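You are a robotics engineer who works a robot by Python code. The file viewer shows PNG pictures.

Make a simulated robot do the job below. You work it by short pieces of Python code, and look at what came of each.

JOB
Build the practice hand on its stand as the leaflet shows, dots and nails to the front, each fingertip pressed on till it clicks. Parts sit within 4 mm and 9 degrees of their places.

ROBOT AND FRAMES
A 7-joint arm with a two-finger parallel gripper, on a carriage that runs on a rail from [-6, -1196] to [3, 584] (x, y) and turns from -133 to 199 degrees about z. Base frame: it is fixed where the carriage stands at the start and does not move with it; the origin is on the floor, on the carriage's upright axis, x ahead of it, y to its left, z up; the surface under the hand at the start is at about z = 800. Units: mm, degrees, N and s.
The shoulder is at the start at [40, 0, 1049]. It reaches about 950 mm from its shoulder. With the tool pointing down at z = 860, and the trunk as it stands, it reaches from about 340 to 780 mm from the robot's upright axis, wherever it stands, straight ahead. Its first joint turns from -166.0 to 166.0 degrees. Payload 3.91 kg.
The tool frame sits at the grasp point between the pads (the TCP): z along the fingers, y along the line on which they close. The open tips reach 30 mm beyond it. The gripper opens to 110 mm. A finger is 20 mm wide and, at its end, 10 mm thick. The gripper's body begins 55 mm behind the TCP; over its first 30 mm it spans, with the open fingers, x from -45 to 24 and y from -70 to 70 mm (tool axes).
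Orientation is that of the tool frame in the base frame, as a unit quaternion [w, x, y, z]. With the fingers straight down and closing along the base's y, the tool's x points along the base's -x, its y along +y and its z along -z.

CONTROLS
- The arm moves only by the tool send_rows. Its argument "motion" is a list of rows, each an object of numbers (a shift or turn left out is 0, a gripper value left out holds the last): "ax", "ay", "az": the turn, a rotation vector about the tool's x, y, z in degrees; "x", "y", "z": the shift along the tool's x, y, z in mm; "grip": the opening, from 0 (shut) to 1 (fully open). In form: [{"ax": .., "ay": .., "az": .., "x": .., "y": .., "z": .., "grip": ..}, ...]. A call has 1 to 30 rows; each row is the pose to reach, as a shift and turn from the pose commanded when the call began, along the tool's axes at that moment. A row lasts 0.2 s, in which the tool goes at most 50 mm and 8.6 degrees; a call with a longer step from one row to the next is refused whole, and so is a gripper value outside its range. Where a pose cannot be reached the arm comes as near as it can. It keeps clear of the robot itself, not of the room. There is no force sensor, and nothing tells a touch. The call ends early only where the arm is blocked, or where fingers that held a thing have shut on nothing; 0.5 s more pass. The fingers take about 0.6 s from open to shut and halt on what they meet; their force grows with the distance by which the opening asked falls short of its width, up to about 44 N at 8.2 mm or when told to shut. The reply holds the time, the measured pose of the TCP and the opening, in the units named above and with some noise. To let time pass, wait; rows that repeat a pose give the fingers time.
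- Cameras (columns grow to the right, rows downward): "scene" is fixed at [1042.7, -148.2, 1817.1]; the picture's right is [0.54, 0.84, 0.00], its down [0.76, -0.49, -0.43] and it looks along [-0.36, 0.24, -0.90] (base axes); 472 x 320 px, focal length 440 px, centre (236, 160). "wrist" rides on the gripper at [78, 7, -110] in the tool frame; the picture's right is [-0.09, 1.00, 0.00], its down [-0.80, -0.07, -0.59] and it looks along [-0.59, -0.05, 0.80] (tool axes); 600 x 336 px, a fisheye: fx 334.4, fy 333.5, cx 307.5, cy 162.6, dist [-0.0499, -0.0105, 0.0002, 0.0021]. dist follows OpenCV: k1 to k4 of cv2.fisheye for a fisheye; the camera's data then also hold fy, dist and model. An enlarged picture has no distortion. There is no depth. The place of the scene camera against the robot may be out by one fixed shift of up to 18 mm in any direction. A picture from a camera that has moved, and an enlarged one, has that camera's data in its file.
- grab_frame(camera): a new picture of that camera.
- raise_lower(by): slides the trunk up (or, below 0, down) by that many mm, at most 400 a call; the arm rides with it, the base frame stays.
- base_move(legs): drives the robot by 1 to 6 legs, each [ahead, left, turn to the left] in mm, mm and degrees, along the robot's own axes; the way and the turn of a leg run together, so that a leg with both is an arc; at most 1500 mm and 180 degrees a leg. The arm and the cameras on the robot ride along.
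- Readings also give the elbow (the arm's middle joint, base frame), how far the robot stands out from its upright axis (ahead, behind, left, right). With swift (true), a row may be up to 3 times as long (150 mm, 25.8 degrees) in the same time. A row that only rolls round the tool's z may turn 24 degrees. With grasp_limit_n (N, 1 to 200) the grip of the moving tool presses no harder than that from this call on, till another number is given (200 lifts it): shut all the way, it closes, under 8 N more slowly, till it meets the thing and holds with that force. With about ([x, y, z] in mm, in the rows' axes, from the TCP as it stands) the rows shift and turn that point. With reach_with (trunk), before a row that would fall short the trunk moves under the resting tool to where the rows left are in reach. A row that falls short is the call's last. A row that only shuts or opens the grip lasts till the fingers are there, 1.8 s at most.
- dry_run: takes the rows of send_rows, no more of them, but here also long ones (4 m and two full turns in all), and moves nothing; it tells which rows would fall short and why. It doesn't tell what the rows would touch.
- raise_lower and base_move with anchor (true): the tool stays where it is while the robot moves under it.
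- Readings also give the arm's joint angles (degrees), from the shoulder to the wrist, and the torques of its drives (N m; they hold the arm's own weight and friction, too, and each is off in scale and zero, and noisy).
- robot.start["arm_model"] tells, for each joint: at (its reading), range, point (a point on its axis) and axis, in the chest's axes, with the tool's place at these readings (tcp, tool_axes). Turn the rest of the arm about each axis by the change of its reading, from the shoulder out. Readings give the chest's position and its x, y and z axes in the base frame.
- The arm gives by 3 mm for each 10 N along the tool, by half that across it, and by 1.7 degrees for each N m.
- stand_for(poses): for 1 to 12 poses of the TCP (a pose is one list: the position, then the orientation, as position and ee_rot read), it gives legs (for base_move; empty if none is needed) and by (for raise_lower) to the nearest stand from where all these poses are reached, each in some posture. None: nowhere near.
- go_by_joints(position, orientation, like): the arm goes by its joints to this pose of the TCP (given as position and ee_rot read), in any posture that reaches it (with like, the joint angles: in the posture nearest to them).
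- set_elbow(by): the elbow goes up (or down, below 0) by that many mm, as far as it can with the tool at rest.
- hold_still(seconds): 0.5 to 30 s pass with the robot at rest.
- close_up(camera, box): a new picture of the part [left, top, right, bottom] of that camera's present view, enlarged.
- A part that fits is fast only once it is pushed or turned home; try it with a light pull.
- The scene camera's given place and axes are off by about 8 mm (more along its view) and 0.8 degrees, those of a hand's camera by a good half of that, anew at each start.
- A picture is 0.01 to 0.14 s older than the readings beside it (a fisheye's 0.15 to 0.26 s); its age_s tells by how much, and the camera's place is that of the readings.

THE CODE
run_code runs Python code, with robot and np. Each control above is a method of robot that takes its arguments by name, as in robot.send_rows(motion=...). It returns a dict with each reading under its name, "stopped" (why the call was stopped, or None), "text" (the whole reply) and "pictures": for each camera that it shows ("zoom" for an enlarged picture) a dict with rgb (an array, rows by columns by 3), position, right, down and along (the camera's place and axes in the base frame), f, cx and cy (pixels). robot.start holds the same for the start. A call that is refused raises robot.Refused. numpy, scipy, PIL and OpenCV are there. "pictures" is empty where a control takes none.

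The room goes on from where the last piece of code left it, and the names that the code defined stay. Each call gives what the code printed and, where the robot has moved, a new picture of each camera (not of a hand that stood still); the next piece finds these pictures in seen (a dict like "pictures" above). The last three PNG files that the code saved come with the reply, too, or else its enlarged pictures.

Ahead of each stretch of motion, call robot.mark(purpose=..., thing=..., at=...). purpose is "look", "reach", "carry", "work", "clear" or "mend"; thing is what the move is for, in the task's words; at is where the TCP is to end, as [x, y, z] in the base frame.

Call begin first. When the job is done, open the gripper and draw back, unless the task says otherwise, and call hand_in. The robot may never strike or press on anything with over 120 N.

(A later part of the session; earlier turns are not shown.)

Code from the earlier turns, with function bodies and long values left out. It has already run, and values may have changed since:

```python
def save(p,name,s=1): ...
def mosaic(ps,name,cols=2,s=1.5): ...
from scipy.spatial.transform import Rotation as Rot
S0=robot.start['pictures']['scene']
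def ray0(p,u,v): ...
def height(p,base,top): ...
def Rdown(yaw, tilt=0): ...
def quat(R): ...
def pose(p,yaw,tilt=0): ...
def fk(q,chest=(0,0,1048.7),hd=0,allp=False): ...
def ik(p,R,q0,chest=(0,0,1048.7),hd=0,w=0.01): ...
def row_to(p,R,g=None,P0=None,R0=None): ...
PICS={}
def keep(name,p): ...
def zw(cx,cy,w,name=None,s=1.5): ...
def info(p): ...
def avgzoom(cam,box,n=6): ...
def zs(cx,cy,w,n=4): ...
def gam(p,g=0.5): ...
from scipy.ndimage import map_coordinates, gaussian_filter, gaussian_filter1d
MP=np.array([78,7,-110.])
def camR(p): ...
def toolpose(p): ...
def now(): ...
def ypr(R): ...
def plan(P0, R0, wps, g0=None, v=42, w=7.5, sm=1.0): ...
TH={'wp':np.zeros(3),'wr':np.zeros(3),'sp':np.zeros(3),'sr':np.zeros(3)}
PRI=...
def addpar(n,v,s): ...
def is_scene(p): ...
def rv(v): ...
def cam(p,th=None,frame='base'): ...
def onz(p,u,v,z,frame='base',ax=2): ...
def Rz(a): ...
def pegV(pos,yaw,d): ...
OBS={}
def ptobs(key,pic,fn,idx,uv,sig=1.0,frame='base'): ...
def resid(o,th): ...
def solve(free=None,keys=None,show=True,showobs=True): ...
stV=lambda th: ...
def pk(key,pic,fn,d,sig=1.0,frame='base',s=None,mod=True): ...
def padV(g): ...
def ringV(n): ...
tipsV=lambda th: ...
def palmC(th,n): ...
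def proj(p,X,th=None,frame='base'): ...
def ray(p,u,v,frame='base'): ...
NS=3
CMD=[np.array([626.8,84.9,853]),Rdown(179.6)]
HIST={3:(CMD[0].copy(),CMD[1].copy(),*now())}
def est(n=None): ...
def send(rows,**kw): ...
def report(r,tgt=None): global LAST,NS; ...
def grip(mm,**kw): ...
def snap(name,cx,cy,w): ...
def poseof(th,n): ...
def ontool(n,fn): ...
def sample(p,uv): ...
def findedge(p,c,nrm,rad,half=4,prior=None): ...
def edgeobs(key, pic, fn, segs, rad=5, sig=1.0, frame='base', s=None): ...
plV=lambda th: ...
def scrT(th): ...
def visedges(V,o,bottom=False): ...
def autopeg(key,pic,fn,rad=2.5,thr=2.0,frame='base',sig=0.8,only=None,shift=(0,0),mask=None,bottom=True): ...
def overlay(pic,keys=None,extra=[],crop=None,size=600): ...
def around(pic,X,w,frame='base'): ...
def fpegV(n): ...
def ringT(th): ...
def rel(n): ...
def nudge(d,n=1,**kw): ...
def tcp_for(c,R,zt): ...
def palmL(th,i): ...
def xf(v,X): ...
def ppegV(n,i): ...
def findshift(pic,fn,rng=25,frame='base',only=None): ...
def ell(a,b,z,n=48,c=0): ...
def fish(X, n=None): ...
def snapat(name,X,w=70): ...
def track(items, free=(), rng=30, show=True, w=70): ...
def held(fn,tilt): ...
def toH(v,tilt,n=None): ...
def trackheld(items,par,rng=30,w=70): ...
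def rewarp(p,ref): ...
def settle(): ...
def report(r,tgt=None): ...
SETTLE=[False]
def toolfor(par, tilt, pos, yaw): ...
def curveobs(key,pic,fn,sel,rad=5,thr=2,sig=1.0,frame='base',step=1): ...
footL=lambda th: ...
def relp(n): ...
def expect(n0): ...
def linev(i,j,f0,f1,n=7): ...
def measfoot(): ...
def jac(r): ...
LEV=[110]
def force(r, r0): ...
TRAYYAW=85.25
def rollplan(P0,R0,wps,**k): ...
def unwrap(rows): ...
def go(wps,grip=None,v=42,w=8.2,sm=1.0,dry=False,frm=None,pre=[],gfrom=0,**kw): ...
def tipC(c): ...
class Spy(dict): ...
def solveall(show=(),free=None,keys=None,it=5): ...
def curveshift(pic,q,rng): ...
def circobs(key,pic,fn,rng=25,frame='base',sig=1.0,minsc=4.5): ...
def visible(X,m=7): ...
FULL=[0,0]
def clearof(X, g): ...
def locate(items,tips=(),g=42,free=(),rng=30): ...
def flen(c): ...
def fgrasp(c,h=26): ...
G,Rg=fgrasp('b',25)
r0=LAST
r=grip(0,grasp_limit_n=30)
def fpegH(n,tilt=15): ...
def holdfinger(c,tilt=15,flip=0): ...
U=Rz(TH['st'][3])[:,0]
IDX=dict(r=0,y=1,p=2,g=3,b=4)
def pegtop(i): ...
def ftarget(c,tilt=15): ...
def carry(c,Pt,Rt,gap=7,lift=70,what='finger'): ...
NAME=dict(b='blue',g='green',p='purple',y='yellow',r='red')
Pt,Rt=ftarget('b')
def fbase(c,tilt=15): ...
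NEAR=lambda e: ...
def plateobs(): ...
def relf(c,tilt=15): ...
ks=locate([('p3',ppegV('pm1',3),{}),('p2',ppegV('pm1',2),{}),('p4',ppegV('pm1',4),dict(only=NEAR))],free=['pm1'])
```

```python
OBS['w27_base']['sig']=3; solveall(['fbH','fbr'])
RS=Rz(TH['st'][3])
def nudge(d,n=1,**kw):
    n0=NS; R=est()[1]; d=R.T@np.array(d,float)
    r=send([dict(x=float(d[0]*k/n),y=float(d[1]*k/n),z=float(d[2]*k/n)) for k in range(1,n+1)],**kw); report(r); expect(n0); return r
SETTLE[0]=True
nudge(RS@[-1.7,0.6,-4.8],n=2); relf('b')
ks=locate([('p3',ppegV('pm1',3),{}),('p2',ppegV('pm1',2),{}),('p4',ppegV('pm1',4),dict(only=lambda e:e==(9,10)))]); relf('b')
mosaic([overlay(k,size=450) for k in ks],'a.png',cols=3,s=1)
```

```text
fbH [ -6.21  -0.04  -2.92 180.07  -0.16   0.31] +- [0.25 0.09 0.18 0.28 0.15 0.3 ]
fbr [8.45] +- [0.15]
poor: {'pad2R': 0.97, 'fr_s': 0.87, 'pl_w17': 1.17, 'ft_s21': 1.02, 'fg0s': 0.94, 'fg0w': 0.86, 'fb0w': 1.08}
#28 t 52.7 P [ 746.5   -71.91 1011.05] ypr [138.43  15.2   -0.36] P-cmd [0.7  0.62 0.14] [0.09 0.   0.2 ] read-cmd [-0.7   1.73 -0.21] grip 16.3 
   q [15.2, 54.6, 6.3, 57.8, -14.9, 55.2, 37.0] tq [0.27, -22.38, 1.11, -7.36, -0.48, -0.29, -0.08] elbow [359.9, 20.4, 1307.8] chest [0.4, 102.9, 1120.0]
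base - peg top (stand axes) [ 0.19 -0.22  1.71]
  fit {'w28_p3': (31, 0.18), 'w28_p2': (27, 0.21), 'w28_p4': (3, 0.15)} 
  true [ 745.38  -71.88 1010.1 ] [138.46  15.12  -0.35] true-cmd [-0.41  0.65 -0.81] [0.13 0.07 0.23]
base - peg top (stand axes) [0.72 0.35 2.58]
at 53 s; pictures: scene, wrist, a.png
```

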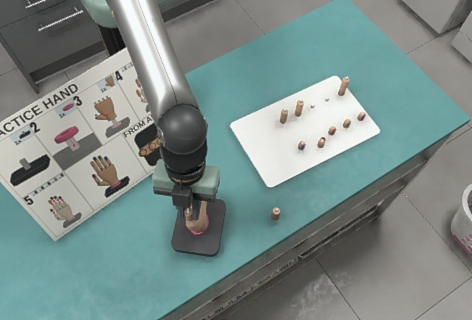

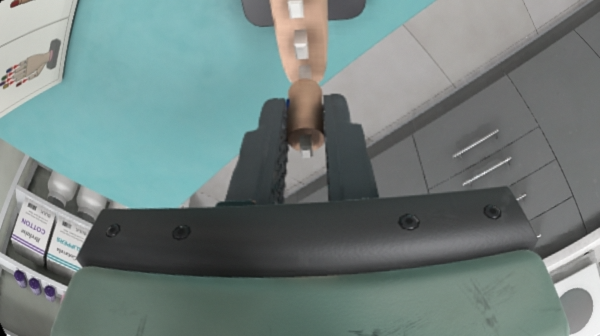

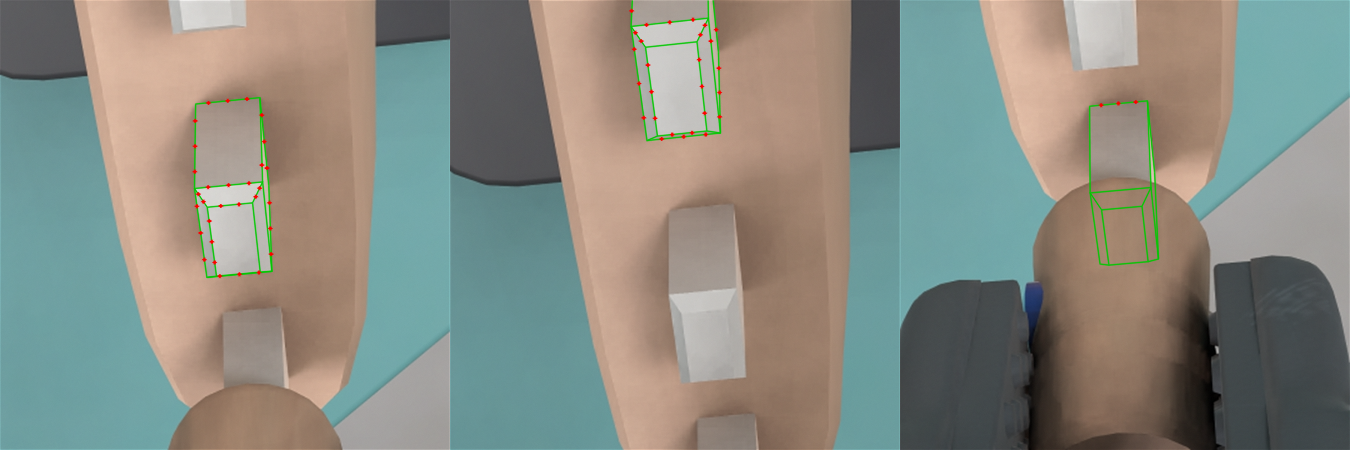

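```python
r0=LAST; SETTLE[0]=False; LEV[0]=45
r=nudge(RS@[-0.45,-0.1,-7.2],n=3); F=force(r,r0); print('F',RS.T@F)
if F[2]>-3:
    r=nudge([0,0,-13],n=3); print('F',RS.T@force(r,r0))
r=settle(); print('F',RS.T@force(r,r0))
trackheld([('h',fpegH('fbH'),{})],'fbH',rng=20,w=60)
ks=locate([('p3',ppegV('pm1',3),{}),('p2',ppegV('pm1',2),{})],rng=50); relf('b')
mosaic([overlay(k) for k in ks]+[snap('held',306,100,100)],'a.png',cols=3,s=.8)
```

```text
#29 t 53.6 P [ 743.98  -71.7  1003.63] ypr [138.38  15.13  -0.38] P-cmd [-2.24  1.07 -0.08] [0.14 0.04 0.15] read-cmd [-0.81  1.07 -0.01] grip 16.3 
   q [15.2, 55.0, 6.2, 58.1, -15.0, 54.5, 37.1] tq [0.01, -22.28, 0.98, -7.08, -0.47, -0.34, -0.06] elbow [361.2, 23.2, 1307.0] chest [0.4, 102.9, 1120.0]
F [ 0.34  0.01 -0.14]
#30 t 54.5 P [745.06 -73.16 991.95] ypr [138.52  15.19  -0.3 ] P-cmd [-1.17 -0.36  1.24] [0.04 0.04 0.29] read-cmd [-1.63  1.8   2.39] grip 16.3 
   q [15.1, 55.7, 5.9, 58.6, -15.0, 53.3, 37.3] tq [-0.27, -21.83, 0.95, -6.48, -0.37, -0.01, -0.12] elbow [365.8, 21.9, 1302.4] chest [0.3, 102.9, 1120.0]
F [ 1.66  0.43 -0.43]
F [ 0.67 -0.08 -1.15]
fbH [ -6.18  -0.03  -2.9  180.1   -0.11   0.15] +- [0.17 0.02 0.15 0.26 0.24 0.34]
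{'w30_h': 0.22}
  fit {'w30_p3': (37, 0.23), 'w30_p2': (35, 0.89)} 
  true [745.73 -72.15 991.95] [138.55  15.16  -0.33] true-cmd [-0.49  0.64  1.24] [0.09 0.05 0.32]
base - peg top (stand axes) [  0.16   0.29 -15.54]
at 55 s; pictures: scene, wrist, a.png
```

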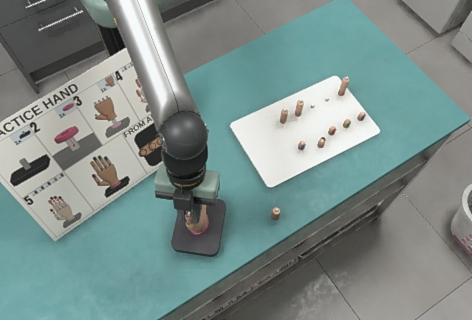

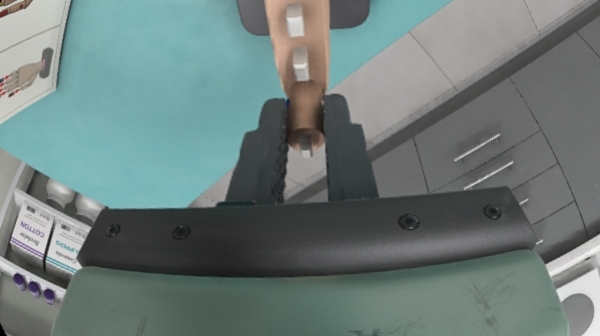

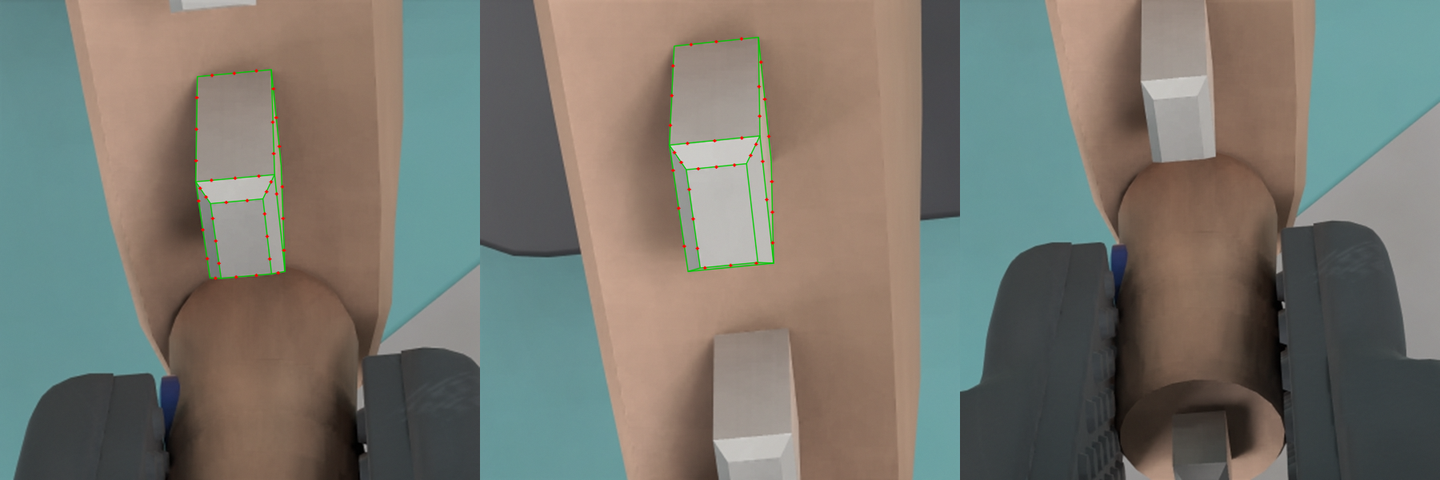

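```python
robot.mark(purpose='work',thing='blue finger',at=(est()[0]-[0,0,.5]).round(1).tolist())
SETTLE[0]=False
r=nudge([0,0,-3],n=2); print('F',RS.T@force(r,r0))
trackheld([('h',fpegH('fbH'),{})],'fbH',rng=20,w=60)
ks=locate([('p3',ppegV('pm1',3),{}),('p2',ppegV('pm1',2),{})],rng=50); relf('b')
save(snap('held',306,100,100),'a.png')
```

```text
#31 t 55.5 P [745.11 -73.2  991.82] ypr [138.53  15.29  -0.34] P-cmd [-1.12 -0.4   4.11] [ 0.01 -0.05  0.3 ] read-cmd [-1.53  1.8   5.29] grip 16.3 
   q [15.1, 55.8, 5.9, 58.5, -15.1, 53.1, 37.3] tq [-0.43, -17.01, 0.83, -5.06, -0.2, 0.03, -0.03] elbow [365.8, 21.9, 1302.4] chest [-0.1, 103.0, 1120.1]
F [-0.98 -0.97 -7.45]
fbH [ -6.21  -0.03  -2.91 180.09  -0.12   0.32] +- [0.17 0.02 0.15 0.26 0.24 0.33]
{'w31_h': 0.32}
  fit {'w31_p3': (37, 0.21), 'w31_p2': (33, 0.54)} 
  true [745.63 -71.98 991.91] [138.56  15.26  -0.36] true-cmd [-0.6   0.82  4.19] [ 0.04 -0.05  0.33]
base - peg top (stand axes) [  0.37   0.22 -15.59]
at 56 s; pictures: scene, wrist, a.png
```

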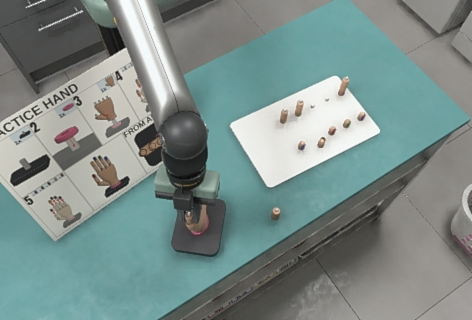

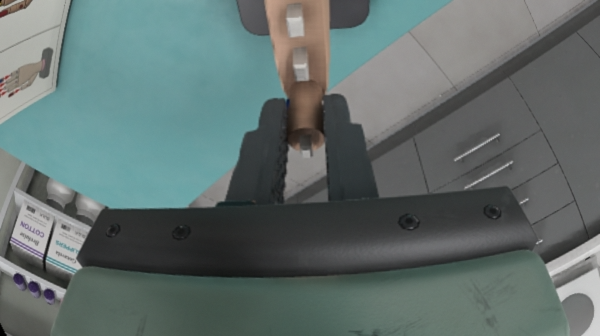

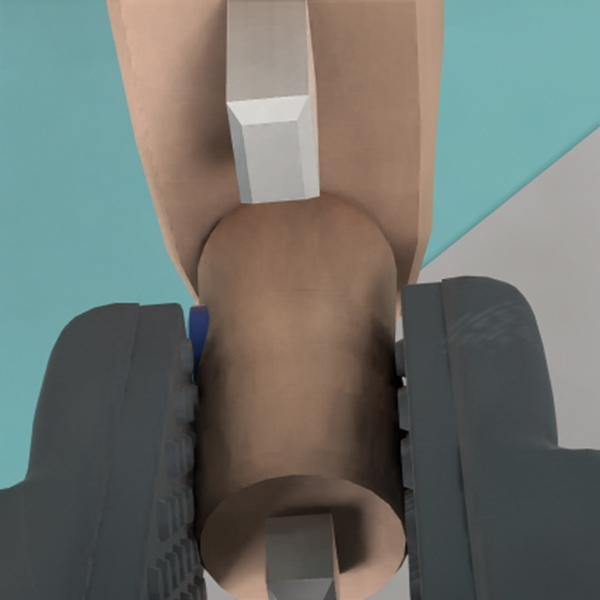

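```python
PLACED={}
def release(up,mm=38):
    n0=NS; P0,R0=est(); d=R0.T@[0,0,up]; SETTLE[0]=False
    r=send([dict(x=d[0],y=d[1],z=d[2]),dict(x=d[0],y=d[1],z=d[2],grip=mm/110)]); report(r); expect(n0)
    TH['e%d'%NS][:3]=P0-HIST[NS][2]; return r
def placed_finger(c,tilt=15):
    P,R=est(); v=TH['f%sH'%c]; top=P+R@(v[:3]@Rdown(0,tilt))
    addpar('f%s1'%c,np.r_[top,TH['pm1'][3]],[1,1,1,3]); PLACED[c]=1; print('top of',c,top,'above palm',top[2]-8-(pegtop(IDX[c])[2]-16))
def totray(G,Rg,clear,mm=42,hov=25):
    P0,R0=est(); y0=ypr(R0)[0]; y1=ypr(Rg)[0]
    A=np.r_[P0[:2],clear+42]; B=G+[0,0,hov+62]; M=(A+B)/2; M[2]=max(A[2]-35,B[2])
    wp=[(A,R0,None,35),(M,Rdown((y0+y1)/2,ypr(Rg)[1]),None),(B,Rg,None),(G+[0,0,hov],Rg,None,35)]
    SETTLE[0]=True; go(wp,sm=0.8,grip=mm,gfrom=4)
placed_finger('b')
robot.mark(purpose='clear',thing='blue finger',at=(est()[0]+[0,0,40]).round(1).tolist())
release(3.2)
G,Rg=fgrasp('g',27)
robot.mark(purpose='reach',thing='green finger',at=G.round(1).tolist())
totray(G,Rg,TH['fb1'][2])
ks=locate([('fg',fpegV('fg0'),{}),('fy',fpegV('fy0'),{})],tips='byrgp',free=['fg0','fy0'],rng=50)
c=proj(S0,TH['pm1'][:3]+[0,0,15]); keep('s%d'%NS,zs(c[0],c[1],60,2))
mosaic([overlay(k,size=450) for k in ks]+[overlay('s%d'%NS,extra=[proj(PICS['s%d'%NS],fpegV('fb1')(TH))[[4,5,6,7,4]]],size=450)],'a.png',cols=3,s=1)
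```

```text
top of b [750.33 -76.06 989.02] above palm 33.94307700557499
#32 t 56.3 P [745.18 -73.16 991.74] ypr [138.51  15.3   -0.32] P-cmd [-1.06 -0.36  0.83] [-0.01 -0.05  0.28] read-cmd [-1.53  1.8   2.09] grip 38.5 
   q [15.8, 55.6, 7.4, 58.6, -16.6, 53.4, 38.1] tq [0.23, -22.52, 1.34, -7.29, -0.42, -0.28, -0.12] elbow [363.7, 18.2, 1301.6] chest [-0.4, 103.2, 1118.8]
#33 t 61.3 P [601.43 316.59 877.98] ypr [264.89  15.08   0.  ] P-cmd [-1.16 -1.57  0.69] [ 0.11 -0.06 -0.03] read-cmd [-2.19 -2.06  0.81] grip 42.4 
   q [12.2, 60.2, 43.0, 89.4, -35.7, 39.5, -45.2] tq [0.04, -19.39, 5.79, -4.84, -0.21, -0.25, -0.05] elbow [384.3, 60.8, 1282.8] chest [0.5, 104.3, 1118.2]
poor: {'pad2R': 0.98, 'fr_s': 0.86, 'pl_w17': 1.17, 'ft_s21': 1.02, 'fg0s': 0.99, 'fg0w': 0.95, 'fb0w': 1.1, 'w30_p2': 0.87}
fg0 [600.39 323.46 870.76  85.62] +- [0.39 0.42 0.41 0.15]
fy0 [596.76 277.54 862.89  85.42] +- [0.36 0.38 0.43 0.23]
poor: {'pad2R': 0.98, 'fr_s': 0.86, 'pl_w17': 1.17, 'ft_s21': 1.02, 'fg0s': 0.99, 'fg0w': 0.95, 'fb0w': 1.1, 'w30_p2': 0.87}
  fit {'w33_fg': (31, 0.25), 'w33_fy': (31, 0.29), 'w33_tb': (23, 0.26), 'w33_ty': (24, 0.39), 'w33_tr': (24, 0.21)} 
  true [600.62 316.17 876.93] [264.85  15.1   -0.08] true-cmd [-1.97 -1.99 -0.36] [ 0.14  0.03 -0.07]
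at 61 s; pictures: scene, wrist, a.png
```

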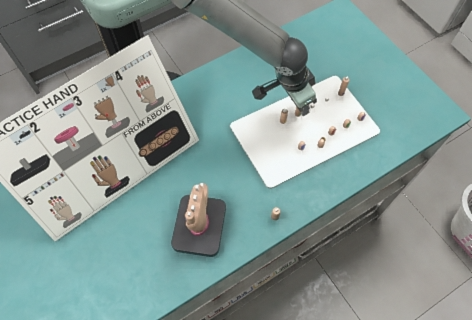

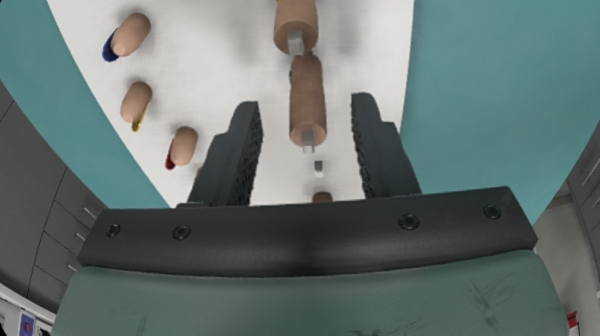

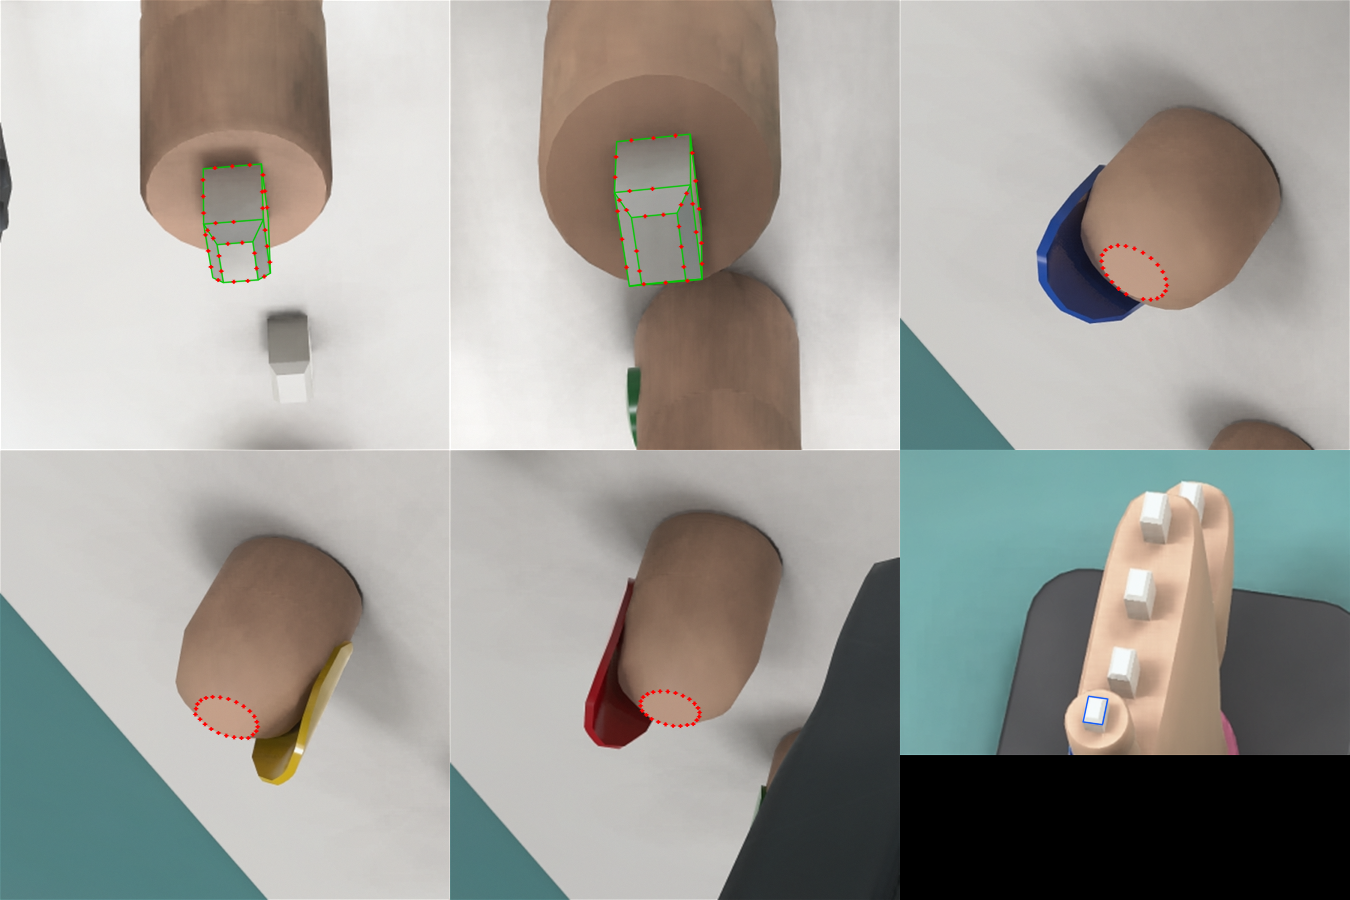

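```python
FL=dict(b=34,g=56,p=64,y=48,r=40)
def flen(c): return FL[c]
for k in ('fg0w','fb0w','fy0w','ft_s21'): OBS.pop(k)
def pickfinger(c,marks):
    global r0
    G,Rg=fgrasp(c,27); SETTLE[0]=False
    go([(G,Rg,None)],v=15,sm=0.5); r0=LAST
    r=grip(0,grasp_limit_n=30); LEV[0]=30; print('F',force(r,r0)); assert 14<r['grip_width']<20
    ks=locate(marks,tips='byrgp',g=18); print('off target',est()[0]-G)
    return ks+holdfinger(c)
def hoverfinger(c,marks,tilt=15):
    k0=[k for k in OBS if k.endswith('_h')][-1]
    Pt,Rt=ftarget(c,tilt); robot.mark(purpose='carry',thing=NAME[c]+' finger',at=(Pt-[0,0,16]).round(1).tolist())
    carry(c,Pt,Rt,gap=6); OBS.pop(k0)
    ks=trackheld([('h',fpegH('f%sH'%c,tilt),{})],'f%sH'%c,rng=20,w=60)
    ks+=locate(marks,free=['pm1'],rng=50); relf(c,tilt)
    k='w%d_held'%NS; snap('held',306,95,90); curveobs(k,k,fbase(c,tilt),lambda i,c:10<=i<26,rad=7,frame='tool',sig=3); solveall(['f%sH'%c,'fbr']); d=relf(c,tilt)
    mosaic([overlay(q,size=450) for q in ks]+[overlay(k,extra=[proj(PICS[k],fbase(c,tilt)(TH),None,'tool')],size=450)],'b.png',cols=3,s=1); return d
ks=pickfinger('g',[('fy',fpegV('fy0'),{})])
mosaic([overlay(k,size=450) for k in ks],'a.png',cols=3,s=1)
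BOT=lambda e:e==(9,10)
d=hoverfinger('g',[('p2',ppegV('pm1',2),{}),('p1',ppegV('pm1',1),{}),('p3',ppegV('pm1',3),dict(only=BOT))])
```

```text
#34 t 62.3 P [601.92 319.49 853.3 ] ypr [265.4  15.1  -0.2] P-cmd [-0.01 -0.74 -0.14] [0.26 0.21 0.08] read-cmd [-0.53 -0.13  0.37] grip 42.4 
   q [10.9, 62.8, 41.6, 88.1, -36.7, 38.1, -45.5] tq [0.3, -19.72, 5.15, -4.2, -0.28, -0.33, -0.05] elbow [387.2, 62.6, 1264.9] chest [0.5, 104.4, 1118.3]
#35 t 63.4 P [601.67 319.32 853.44] ypr [265.39  15.12  -0.18] P-cmd [-0.27 -0.91  0.  ] [0.28 0.19 0.07] read-cmd [-0.73 -0.23  0.57] grip 16.7 
   q [10.9, 62.7, 41.6, 88.2, -36.7, 38.0, -45.5] tq [0.19, -19.83, 5.46, -4.25, -0.22, -0.25, -0.08] elbow [391.6, 61.8, 1267.4] chest [0.4, 104.3, 1118.2]
F [-0.18  0.2   0.45]
  fit {'w35_fy': (35, 0.29), 'w35_tb': (24, 0.37), 'w35_ty': (24, 0.48)} 
  true [600.84 320.07 852.87] [265.36  15.09  -0.14] true-cmd [-1.1  -0.16 -0.56] [0.24 0.16 0.04]
off target [ 0.88  1.77 -0.21]
expected [ -3.37  -0.77  17.89 180.26  -0.14   0.09]
fgH [ -3.3    0.34  17.9  180.32   0.49   0.01] +- [0.18 0.03 0.13 0.25 0.24 0.35]
{'w35_h': 0.27}
#36 t 68.8 P [ 730.23  -58.31 1019.31] ypr [138.5   15.4    0.44] P-cmd [-1.39 -0.39  1.54] [ 0.03 -0.17  0.08] read-cmd [-1.62  1.82  3.02] grip 16.7 
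   q [15.4, 50.9, 8.2, 63.5, -18.3, 54.1, 40.2] tq [0.06, -21.88, 1.51, -7.09, -0.48, -0.31, -0.07] elbow [348.7, 26.7, 1331.6] chest [0.5, 103.7, 1119.7]
fgH [ -3.24   0.2   17.89 180.22   0.38  -0.07] +- [0.18 0.02 0.13 0.22 0.22 0.3 ]
{'w36_h': 0.25}
poor: {'pad2R': 1.02, 'fr_s': 0.86, 'pl_w17': 1.17, 'fg0s': 0.99, 'w30_p2': 0.86, 'w36_p2': 0.9, 'w36_p1': 1.35}
pm1 [724.94 -53.44 963.08 318.77   0.08  -0.  ] +- [0.27 0.28 0.35 0.09 0.1  0.1 ]
poor: {'pad2R': 1.02, 'fr_s': 0.86, 'pl_w17': 1.17, 'fg0s': 0.99, 'w30_p2': 0.86}
  fit {'w36_p2': (34, 0.36), 'w36_p1': (9, 0.16), 'w36_p3': (3, 0.34)} 
  true [ 730.33  -58.34 1020.07] [138.5   15.43   0.5 ] true-cmd [-1.28 -0.42  2.29] [-0.04 -0.15  0.07]
base - peg top (stand axes) [ 0.52  0.33 10.9 ]
fgH [ -3.27   0.19  17.89 180.21   0.29  -0.02] +- [0.23 0.1  0.16 0.23 0.1  0.17]
fbr [8.49] +- [0.11]
poor: {'pad2R': 1.02, 'fr_s': 0.86, 'pl_w17': 1.17, 'fg0s': 0.99, 'w30_p2': 0.86}
base - peg top (stand axes) [ 0.6   0.41 10.91]
at 69 s; pictures: scene, wrist, a.png, b.png
```

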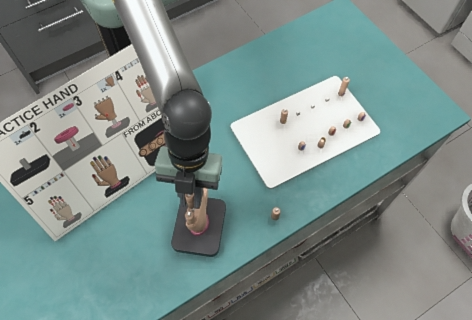

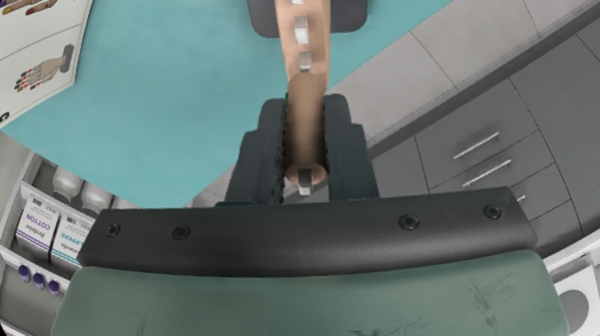

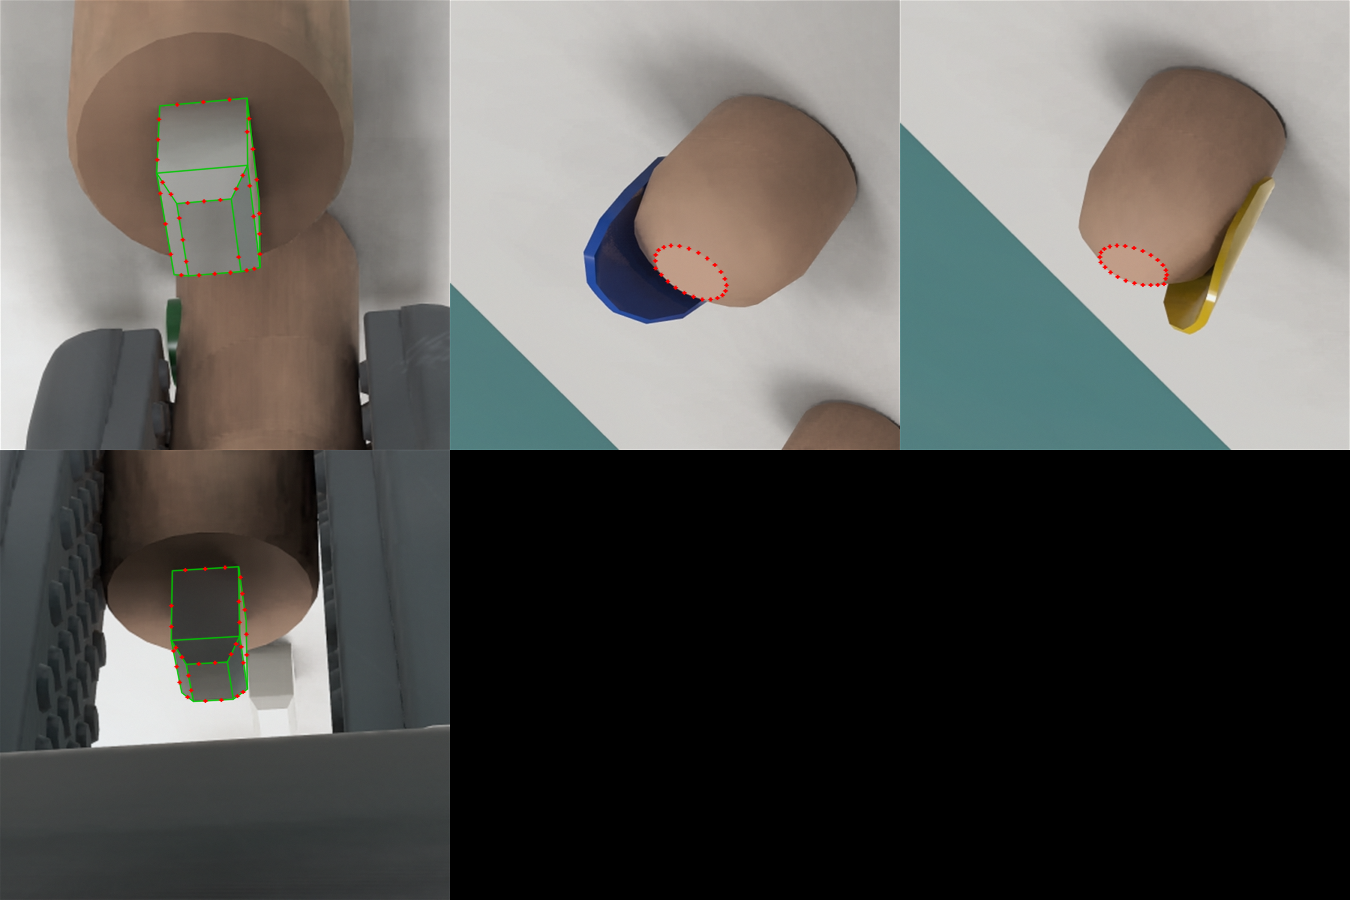

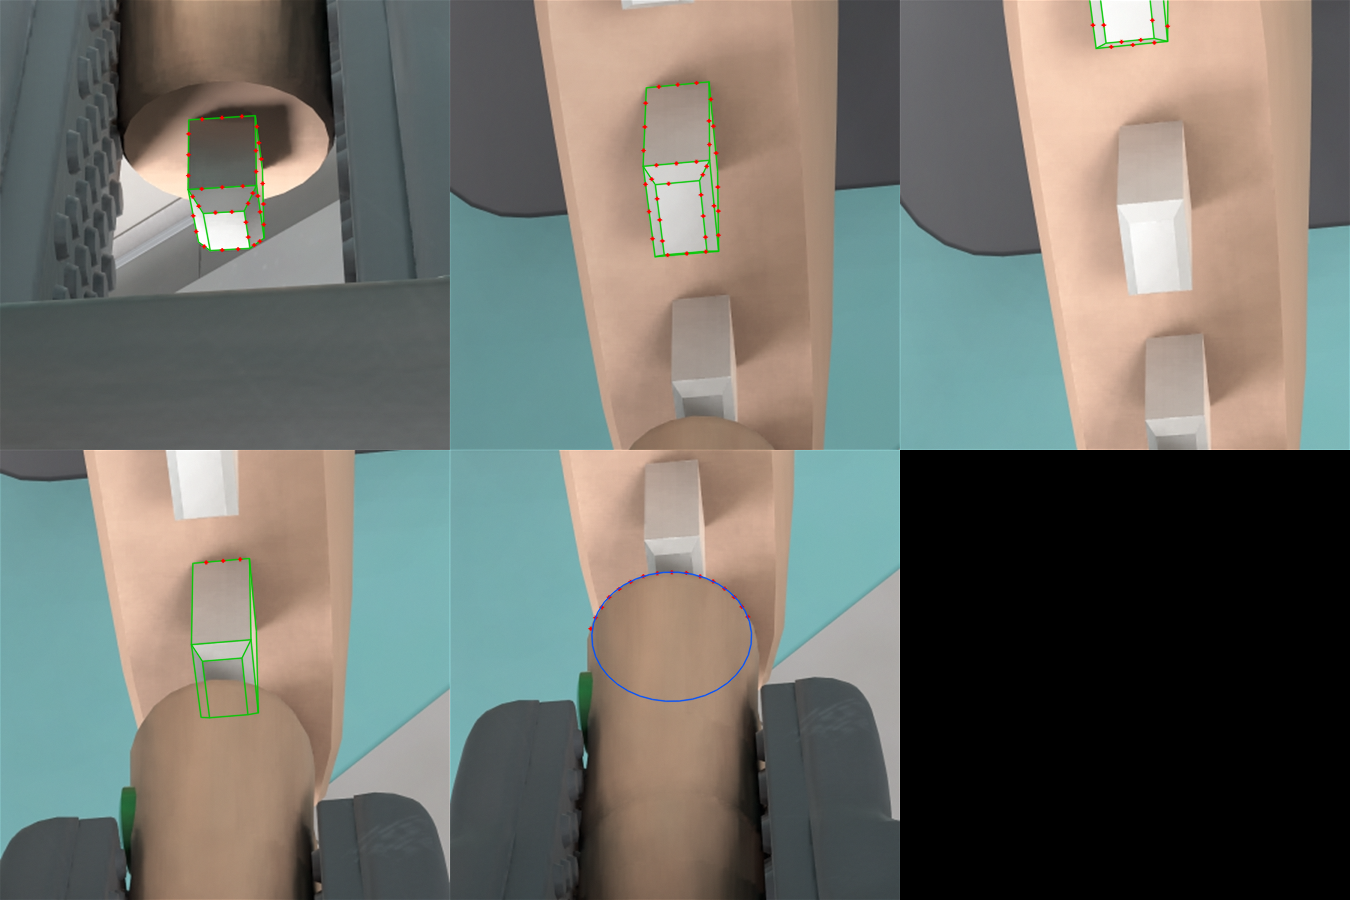

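```python
ROFF=rv([0.1,0.02,0.12])
def cur(): return est()[0],ROFF@CMD[1]
_go=go
def go(wps,**k):
    k.setdefault('frm',cur()); return _go(wps,**k)
def insertfinger(c,d,marks,marks2,tilt=15):
    global r0
    SETTLE[0]=True; prev=d
    for t in range(3):
        mv=np.r_[-d[:2]*0.85,min(0,2.2-d[2])]; nudge(RS@mv,n=max(1,int(abs(mv[2])/4)+1)); prev=d+mv
        locate(marks,rng=40); d=relf(c,tilt)
        if np.abs(d[:2]).max()<1.3 and d[2]<4.5: break
    e=0.7*d[:2]+0.3*prev[:2]
    r0=LAST; SETTLE[0]=False; LEV[0]=45
    r=nudge(RS@np.r_[-e,-d[2]-4.5],n=3); F=force(r,r0); print('F',RS.T@F)
    if F[2]<-3: print('RESISTS'); return
    r=nudge([0,0,-14],n=3); print('F',RS.T@force(r,r0)); settle()
    ks=trackheld([('h',fpegH('f%sH'%c,tilt),{})],'f%sH'%c,rng=20,w=60)
    ks+=locate(marks2,rng=70); relf(c,tilt)
    mosaic([overlay(k) for k in ks]+[snap('held',306,100,100)],'a.png',cols=2,s=.9)
PP=lambda i,**o:('p%d'%i,ppegV('pm1',i),o)
insertfinger('g',d,[PP(2),PP(1),PP(3,only=BOT)],[PP(2),PP(1)])
```

```text
#37 t 70.1 P [ 730.06  -57.07 1011.7 ] ypr [138.44  15.44   0.57] P-cmd [-2.15  0.91  2.64] [-0.1  -0.11  0.01] read-cmd [-2.81  0.68  2.73] grip 16.7 
   q [15.2, 51.6, 8.0, 63.8, -18.4, 53.1, 40.5] tq [0.09, -21.86, 1.22, -7.24, -0.46, -0.34, -0.06] elbow [354.0, 27.9, 1329.5] chest [0.5, 103.7, 1119.7]
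  fit {'w37_p2': (35, 0.3), 'w37_p1': (20, 0.28), 'w37_p3': (3, 0.39)} 
  true [ 730.9   -57.44 1009.76] [138.56  15.44   0.54] true-cmd [-1.31  0.54  0.69] [-0.08 -0.13  0.13]
base - peg top (stand axes) [ 0.76 -0.61  0.6 ]
#38 t 71.0 P [ 728.8   -57.9  1004.55] ypr [138.54  15.46   0.59] P-cmd [-3.55  0.75  0.59] [-0.13 -0.11  0.11] read-cmd [-2.15  0.05  0.74] grip 16.7 
   q [15.2, 51.9, 7.9, 64.2, -18.4, 52.4, 40.6] tq [0.18, -22.18, 1.5, -6.61, -0.38, -0.26, -0.17] elbow [355.3, 25.7, 1323.9] chest [0.5, 103.7, 1119.7]
F [1.65 0.71 0.68]
#39 t 71.8 P [732.07 -58.07 993.29] ypr [138.43  15.49   0.5 ] P-cmd [-0.24  0.56  3.33] [-0.08 -0.2   0.  ] read-cmd [-1.91  1.73  4.94] grip 16.7 
   q [15.0, 52.9, 7.6, 64.2, -18.5, 51.3, 40.8] tq [-0.34, -18.64, 0.99, -5.49, -0.36, -0.25, -0.03] elbow [356.7, 25.4, 1319.7] chest [0.1, 103.8, 1119.8]
F [-0.14 -0.33 -4.57]
fgH [ -3.26   0.15  17.89 180.25   0.34  -0.11] +- [0.18 0.02 0.13 0.22 0.22 0.3 ]
{'w39_h': 0.26}
  fit {'w39_p2': (37, 0.44), 'w39_p1': (31, 0.22)} 
  true [731.24 -58.55 993.1 ] [138.49  15.63   0.29] true-cmd [-1.08  0.07  3.14] [-0.03 -0.44  0.07]
base - peg top (stand axes) [ -0.49  -0.28 -16.04]
at 72 s; pictures: scene, wrist, a.png
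```

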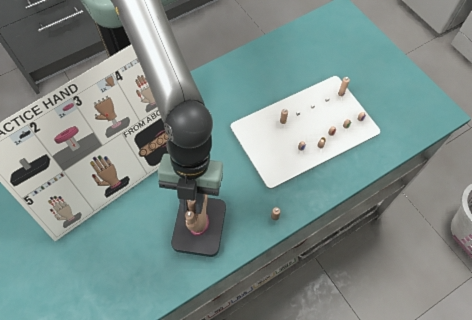

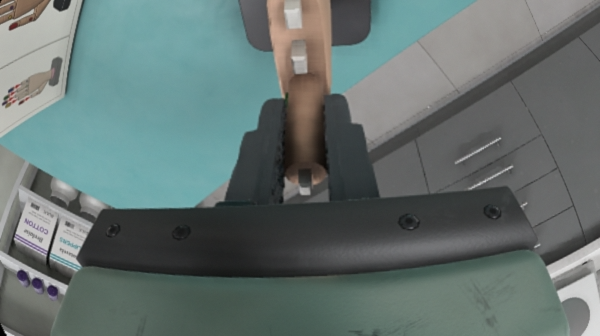

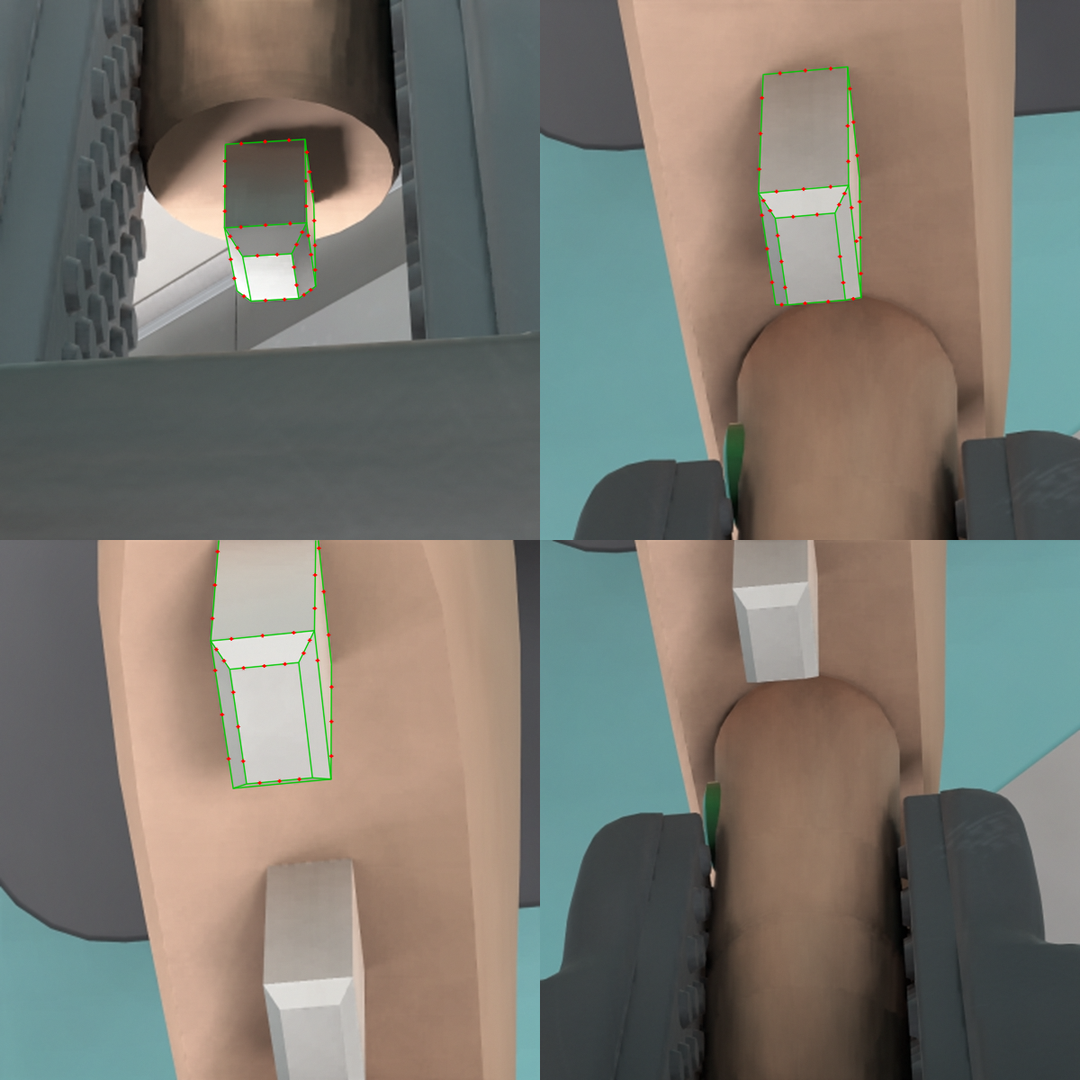

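```python
placed_finger('g')
robot.mark(purpose='clear',thing='green finger',at=(est()[0]+[0,0,60]).round(1).tolist())
release(2.0)
G,Rg=fgrasp('p',35)
robot.mark(purpose='reach',thing='purple finger',at=G.round(1).tolist())
totray(G,Rg,TH['fg1'][2])
addpar('tp4',[607.8,415.2,814.8,85.3],[1.5,1.5,3,.3]); addpar('tpL',[8],[3])
tp4=lambda th:pegV(th['tp4'][:3],th['tp4'][3],np.r_[th['ppd'][:4],th['tpL']])
ks=locate([('fp',fpegV('fp0'),{})],tips='byrgp',free=['fp0'],rng=50)
k='w%d_tp4'%NS; snapat('tp4',TH['tp4'][:3])
for it in range(3):
    autopeg(k,k,tp4,shift=findshift(k,tp4,25 if it==0 else 3),rad=4); solve(['tp4','tpL'],[k],it==2,it==2)
def scenecheck():
    c=proj(S0,TH['pm1'][:3]+[0,0,15]); k='s%d'%NS; keep(k,zs(c[0],c[1]+2,70,2))
    return overlay(k,extra=[proj(PICS[k],fpegV('f%s1'%c)(TH))[[4,5,6,7,4]] for c in PLACED],size=450,crop=(76,0,320))
mosaic([overlay(q,size=450) for q in ks+[k]]+[scenecheck()],'a.png',cols=3,s=1)
```

```text
top of g [ 733.49  -60.63 1011.03] above palm 55.95411724766086
#40 t 73.0 P [732.21 -56.67 992.9 ] ypr [138.55  15.22   0.52] P-cmd [-0.12  1.96  0.94] [0.08 0.02 0.12] read-cmd [-1.33  0.33  0.24] grip 37.7 
   q [15.1, 53.0, 7.7, 64.0, -18.4, 51.7, 40.6] tq [-0.14, -22.37, 0.98, -6.9, -0.49, -0.39, -0.04] elbow [357.4, 24.2, 1317.1] chest [0.4, 103.8, 1119.6]
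#41 t 78.3 P [613.14 457.84 884.9 ] ypr [265.26  15.13   0.25] P-cmd [0.06 1.37 1.63] [ 0.21 -0.24  0.13] read-cmd [-1.58  1.23  1.73] grip 41.8 
   q [-4.9, 65.9, 42.1, 72.3, -35.1, 46.0, -38.2] tq [0.27, -21.34, 5.15, -5.23, -0.2, -0.26, -0.1] elbow [395.6, 161.5, 1247.9] chest [-0.0, 104.6, 1118.3]
poor: {'pad2R': 1.03, 'fr_s': 0.86, 'pl_w17': 1.17, 'fg0s': 0.99, 'w30_p2': 0.86}
fp0 [611.83 461.36 878.75  85.32] +- [0.45 0.51 0.42 0.29]
poor: {'pad2R': 1.03, 'fr_s': 0.86, 'pl_w17': 1.17, 'fg0s': 0.99, 'w30_p2': 0.86}
  fit {'w41_fp': (34, 0.38), 'w41_tg': (24, 0.11), 'w41_tp': (24, 0.24)} 
  true [612.38 457.18 884.08] [265.18  15.12   0.26] true-cmd [-0.7   0.72  0.81] [ 0.19 -0.25  0.05]
Traceback (most recent call last):
  File "code56", line 12, in <module>
    autopeg(k,k,tp4,shift=findshift(k,tp4,25 if it==0 else 3),rad=4); solve(['tp4','tpL'],[k],it==2,it==2)
                                                                      ~~~~~^^^^^^^^^^^^^^^^^^^^^^^^^^^^^^^
  File "code13", line 50, in solve
    s=least_squares(lambda d:f(x0+d-1),np.ones(len(x0)),diff_step=1e-5,max_nfev=40); TH.update(un(x0+s.x-1))
  File "code13", line 50, in <lambda>
    s=least_squares(lambda d:f(x0+d-1),np.ones(len(x0)),diff_step=1e-5,max_nfev=40); TH.update(un(x0+s.x-1))
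                             ~^^^^^^^^
  File "code13", line 47, in f
    th=un(x); r=np.concatenate([resid(OBS[k],th) for k in keys]); r=np.sign(r)*np.sqrt(2*2.25*(np.sqrt(1+r*r/2.25)-1))
                                      ~~~^^^
KeyError: 'w41_tp4'
at 78 s; pictures: scene, wrist, 461_zoom.png, 462_zoom.png, 463_zoom.png
```

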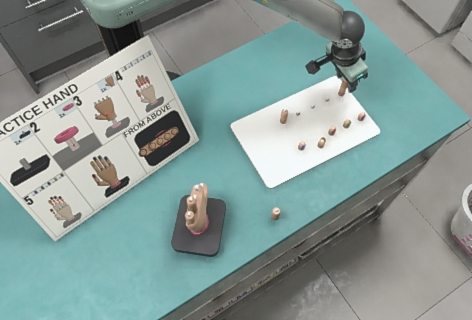

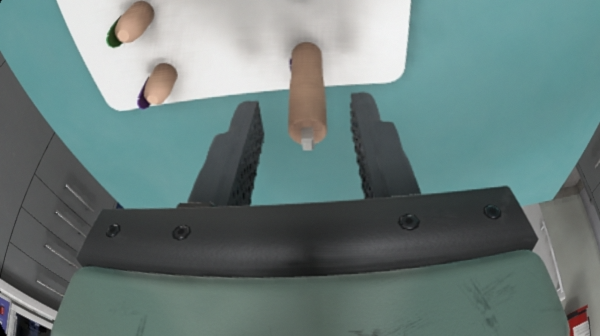

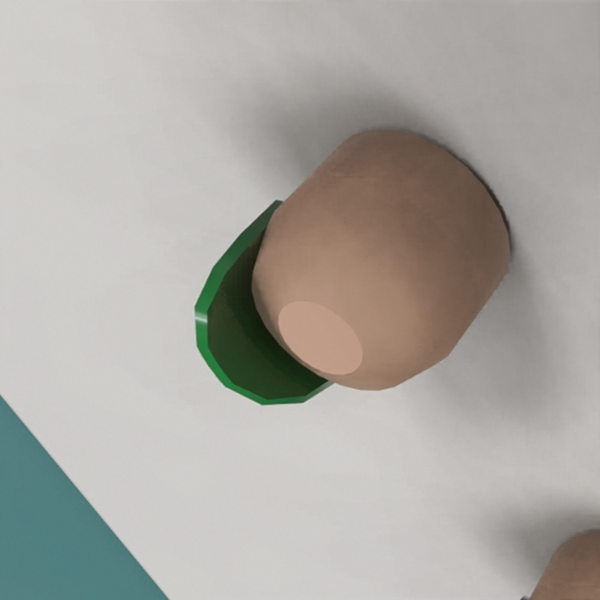

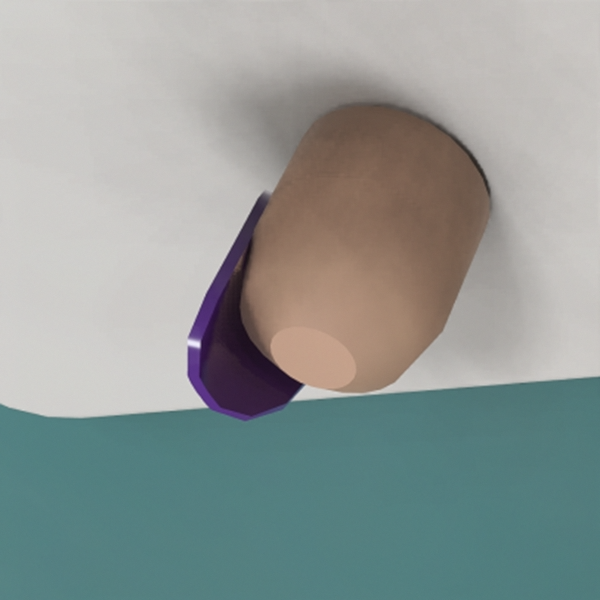

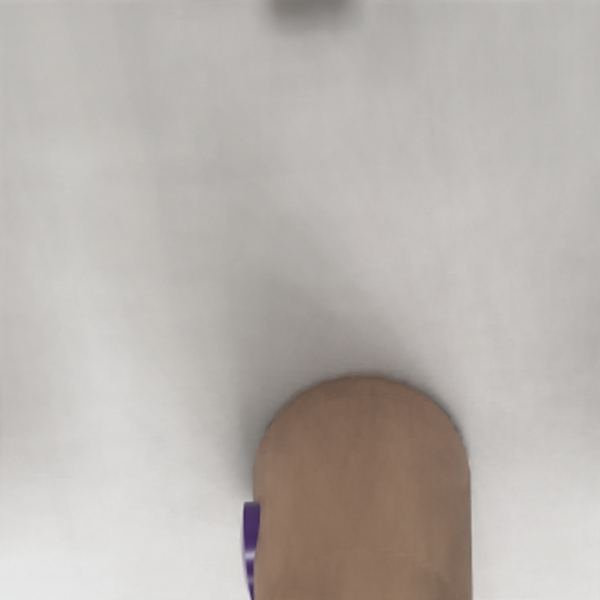

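```python
def scenecheck():
    c=proj(S0,TH['pm1'][:3]+[0,0,15]); k='s%d'%NS; keep(k,zs(c[0],c[1]+2,70,2))
    return overlay(k,extra=[proj(PICS[k],fpegV('f%s1'%c)(TH))[[4,5,6,7,4]] for c in PLACED],size=450,crop=(76,0,320))
sc=scenecheck()
def pickfinger(c,marks,h=27):
    global r0
    G,Rg=fgrasp(c,h); SETTLE[0]=False
    go([(G,Rg,None)],v=15,sm=0.5); r0=LAST
    r=grip(0,grasp_limit_n=30); LEV[0]=30; print('F',force(r,r0)); assert 14<r['grip_width']<20
    addpar('e%d'%NS,np.zeros(6),[1,1,1,.1,.1,.1])
    ks=locate(marks,tips='byrgp',g=18); print('off target',est()[0]-G)
    return ks+holdfinger(c)
def under(name,basefn):
    def m(c):
        q=proj(PICS['w%d_%s'%(NS,name)],basefn(TH),None,'tool'); return c[1]<q[:,1].min()-9
    return m
def TGT(c,tilt=15):
    i=IDX[c]; return PP(i,only=lambda e:e in [(5,9),(6,10),(9,10),(5,6)],mask=under('p%d'%i,fbase(c,tilt)))
ks=pickfinger('p',[],35)
mosaic([overlay(k,size=450) for k in ks]+[sc],'a.png',cols=3,s=1)
d=hoverfinger('p',[PP(1),TGT('p')])
```

```text
#42 t 79.2 P [610.54 456.34 860.9 ] ypr [265.28  15.12   0.27] P-cmd [-1.57  0.89  0.64] [ 0.2  -0.26  0.15] read-cmd [-2.11  0.85 -0.26] grip 41.8 
   q [-5.3, 67.8, 41.0, 72.3, -35.8, 44.0, -38.2] tq [-0.01, -21.91, 5.07, -5.18, -0.25, -0.41, -0.02] elbow [397.9, 163.1, 1234.5] chest [-0.0, 104.6, 1118.3]
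#43 t 80.4 P [610.47 456.23 861.09] ypr [265.29  15.12   0.3 ] P-cmd [-1.63  0.78  0.83] [ 0.19 -0.29  0.16] read-cmd [-2.11  0.85 -0.06] grip 16.3 
   q [-5.3, 67.8, 40.9, 72.3, -35.8, 44.0, -38.2] tq [0.0, -21.09, 5.3, -5.05, -0.26, -0.26, -0.09] elbow [395.1, 164.2, 1235.2] chest [-0.0, 104.6, 1118.3]
F [ 0.05  0.41 -1.08]
  fit {'w43_tg': (24, 0.16), 'w43_tp': (24, 0.14)} 
  true [611.21 455.69 860.18] [265.22  15.15   0.29] true-cmd [-0.9   0.25 -0.08] [ 0.22 -0.28  0.1 ]
off target [-0.19 -0.51 -0.89]
expected [ -5.74   0.24  18.56 180.1    0.29   0.15]
fpH [ -5.84   0.08  18.56 180.08   0.28   0.42] +- [0.19 0.02 0.13 0.25 0.24 0.33]
{'w43_h': 0.73}
#44 t 85.7 P [ 710.61  -43.81 1022.93] ypr [138.47  15.64   0.18] P-cmd [-1.22 -1.56 -0.64] [ 0.03 -0.21 -0.08] read-cmd [-1.23  0.14  0.54] grip 16.3 
   q [15.0, 46.8, 8.5, 70.6, -18.9, 51.0, 42.4] tq [-0.09, -21.09, 1.2, -6.97, -0.44, -0.33, -0.09] elbow [333.4, 33.1, 1353.3] chest [-0.0, 104.6, 1118.5]
fpH [ -5.72   0.05  18.6  180.29   0.15   0.06] +- [0.19 0.02 0.13 0.23 0.22 0.3 ]
{'w44_h': 0.23}
poor: {'pad2R': 1.03, 'fr_s': 0.86, 'pl_w17': 1.17, 'fg0s': 0.99, 'w30_p2': 0.85}
pm1 [724.92 -53.45 963.12 318.74   0.06   0.  ] +- [0.25 0.26 0.31 0.08 0.09 0.09]
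poor: {'pad2R': 1.03, 'fr_s': 0.86, 'pl_w17': 1.17, 'fg0s': 0.99, 'w30_p2': 0.86}
  fit {'w44_p1': (32, 0.36), 'w44_p2': (10, 0.23)} 
  true [ 711.38  -43.11 1023.79] [138.49  15.61   0.14] true-cmd [-0.45 -0.86  0.23] [ 0.08 -0.21 -0.05]
base - peg top (stand axes) [-0.72  1.16  7.33]
fpH [ -5.71   0.05  18.6  180.29   0.07   0.12] +- [0.23 0.09 0.14 0.24 0.1  0.15]
fbr [8.53] +- [0.09]
poor: {'pad2R': 1.03, 'fr_s': 0.86, 'pl_w17': 1.17, 'fg0s': 0.99, 'w30_p2': 0.86}
base - peg top (stand axes) [-0.63  1.26  7.34]
at 86 s; pictures: scene, wrist, a.png, b.png
```

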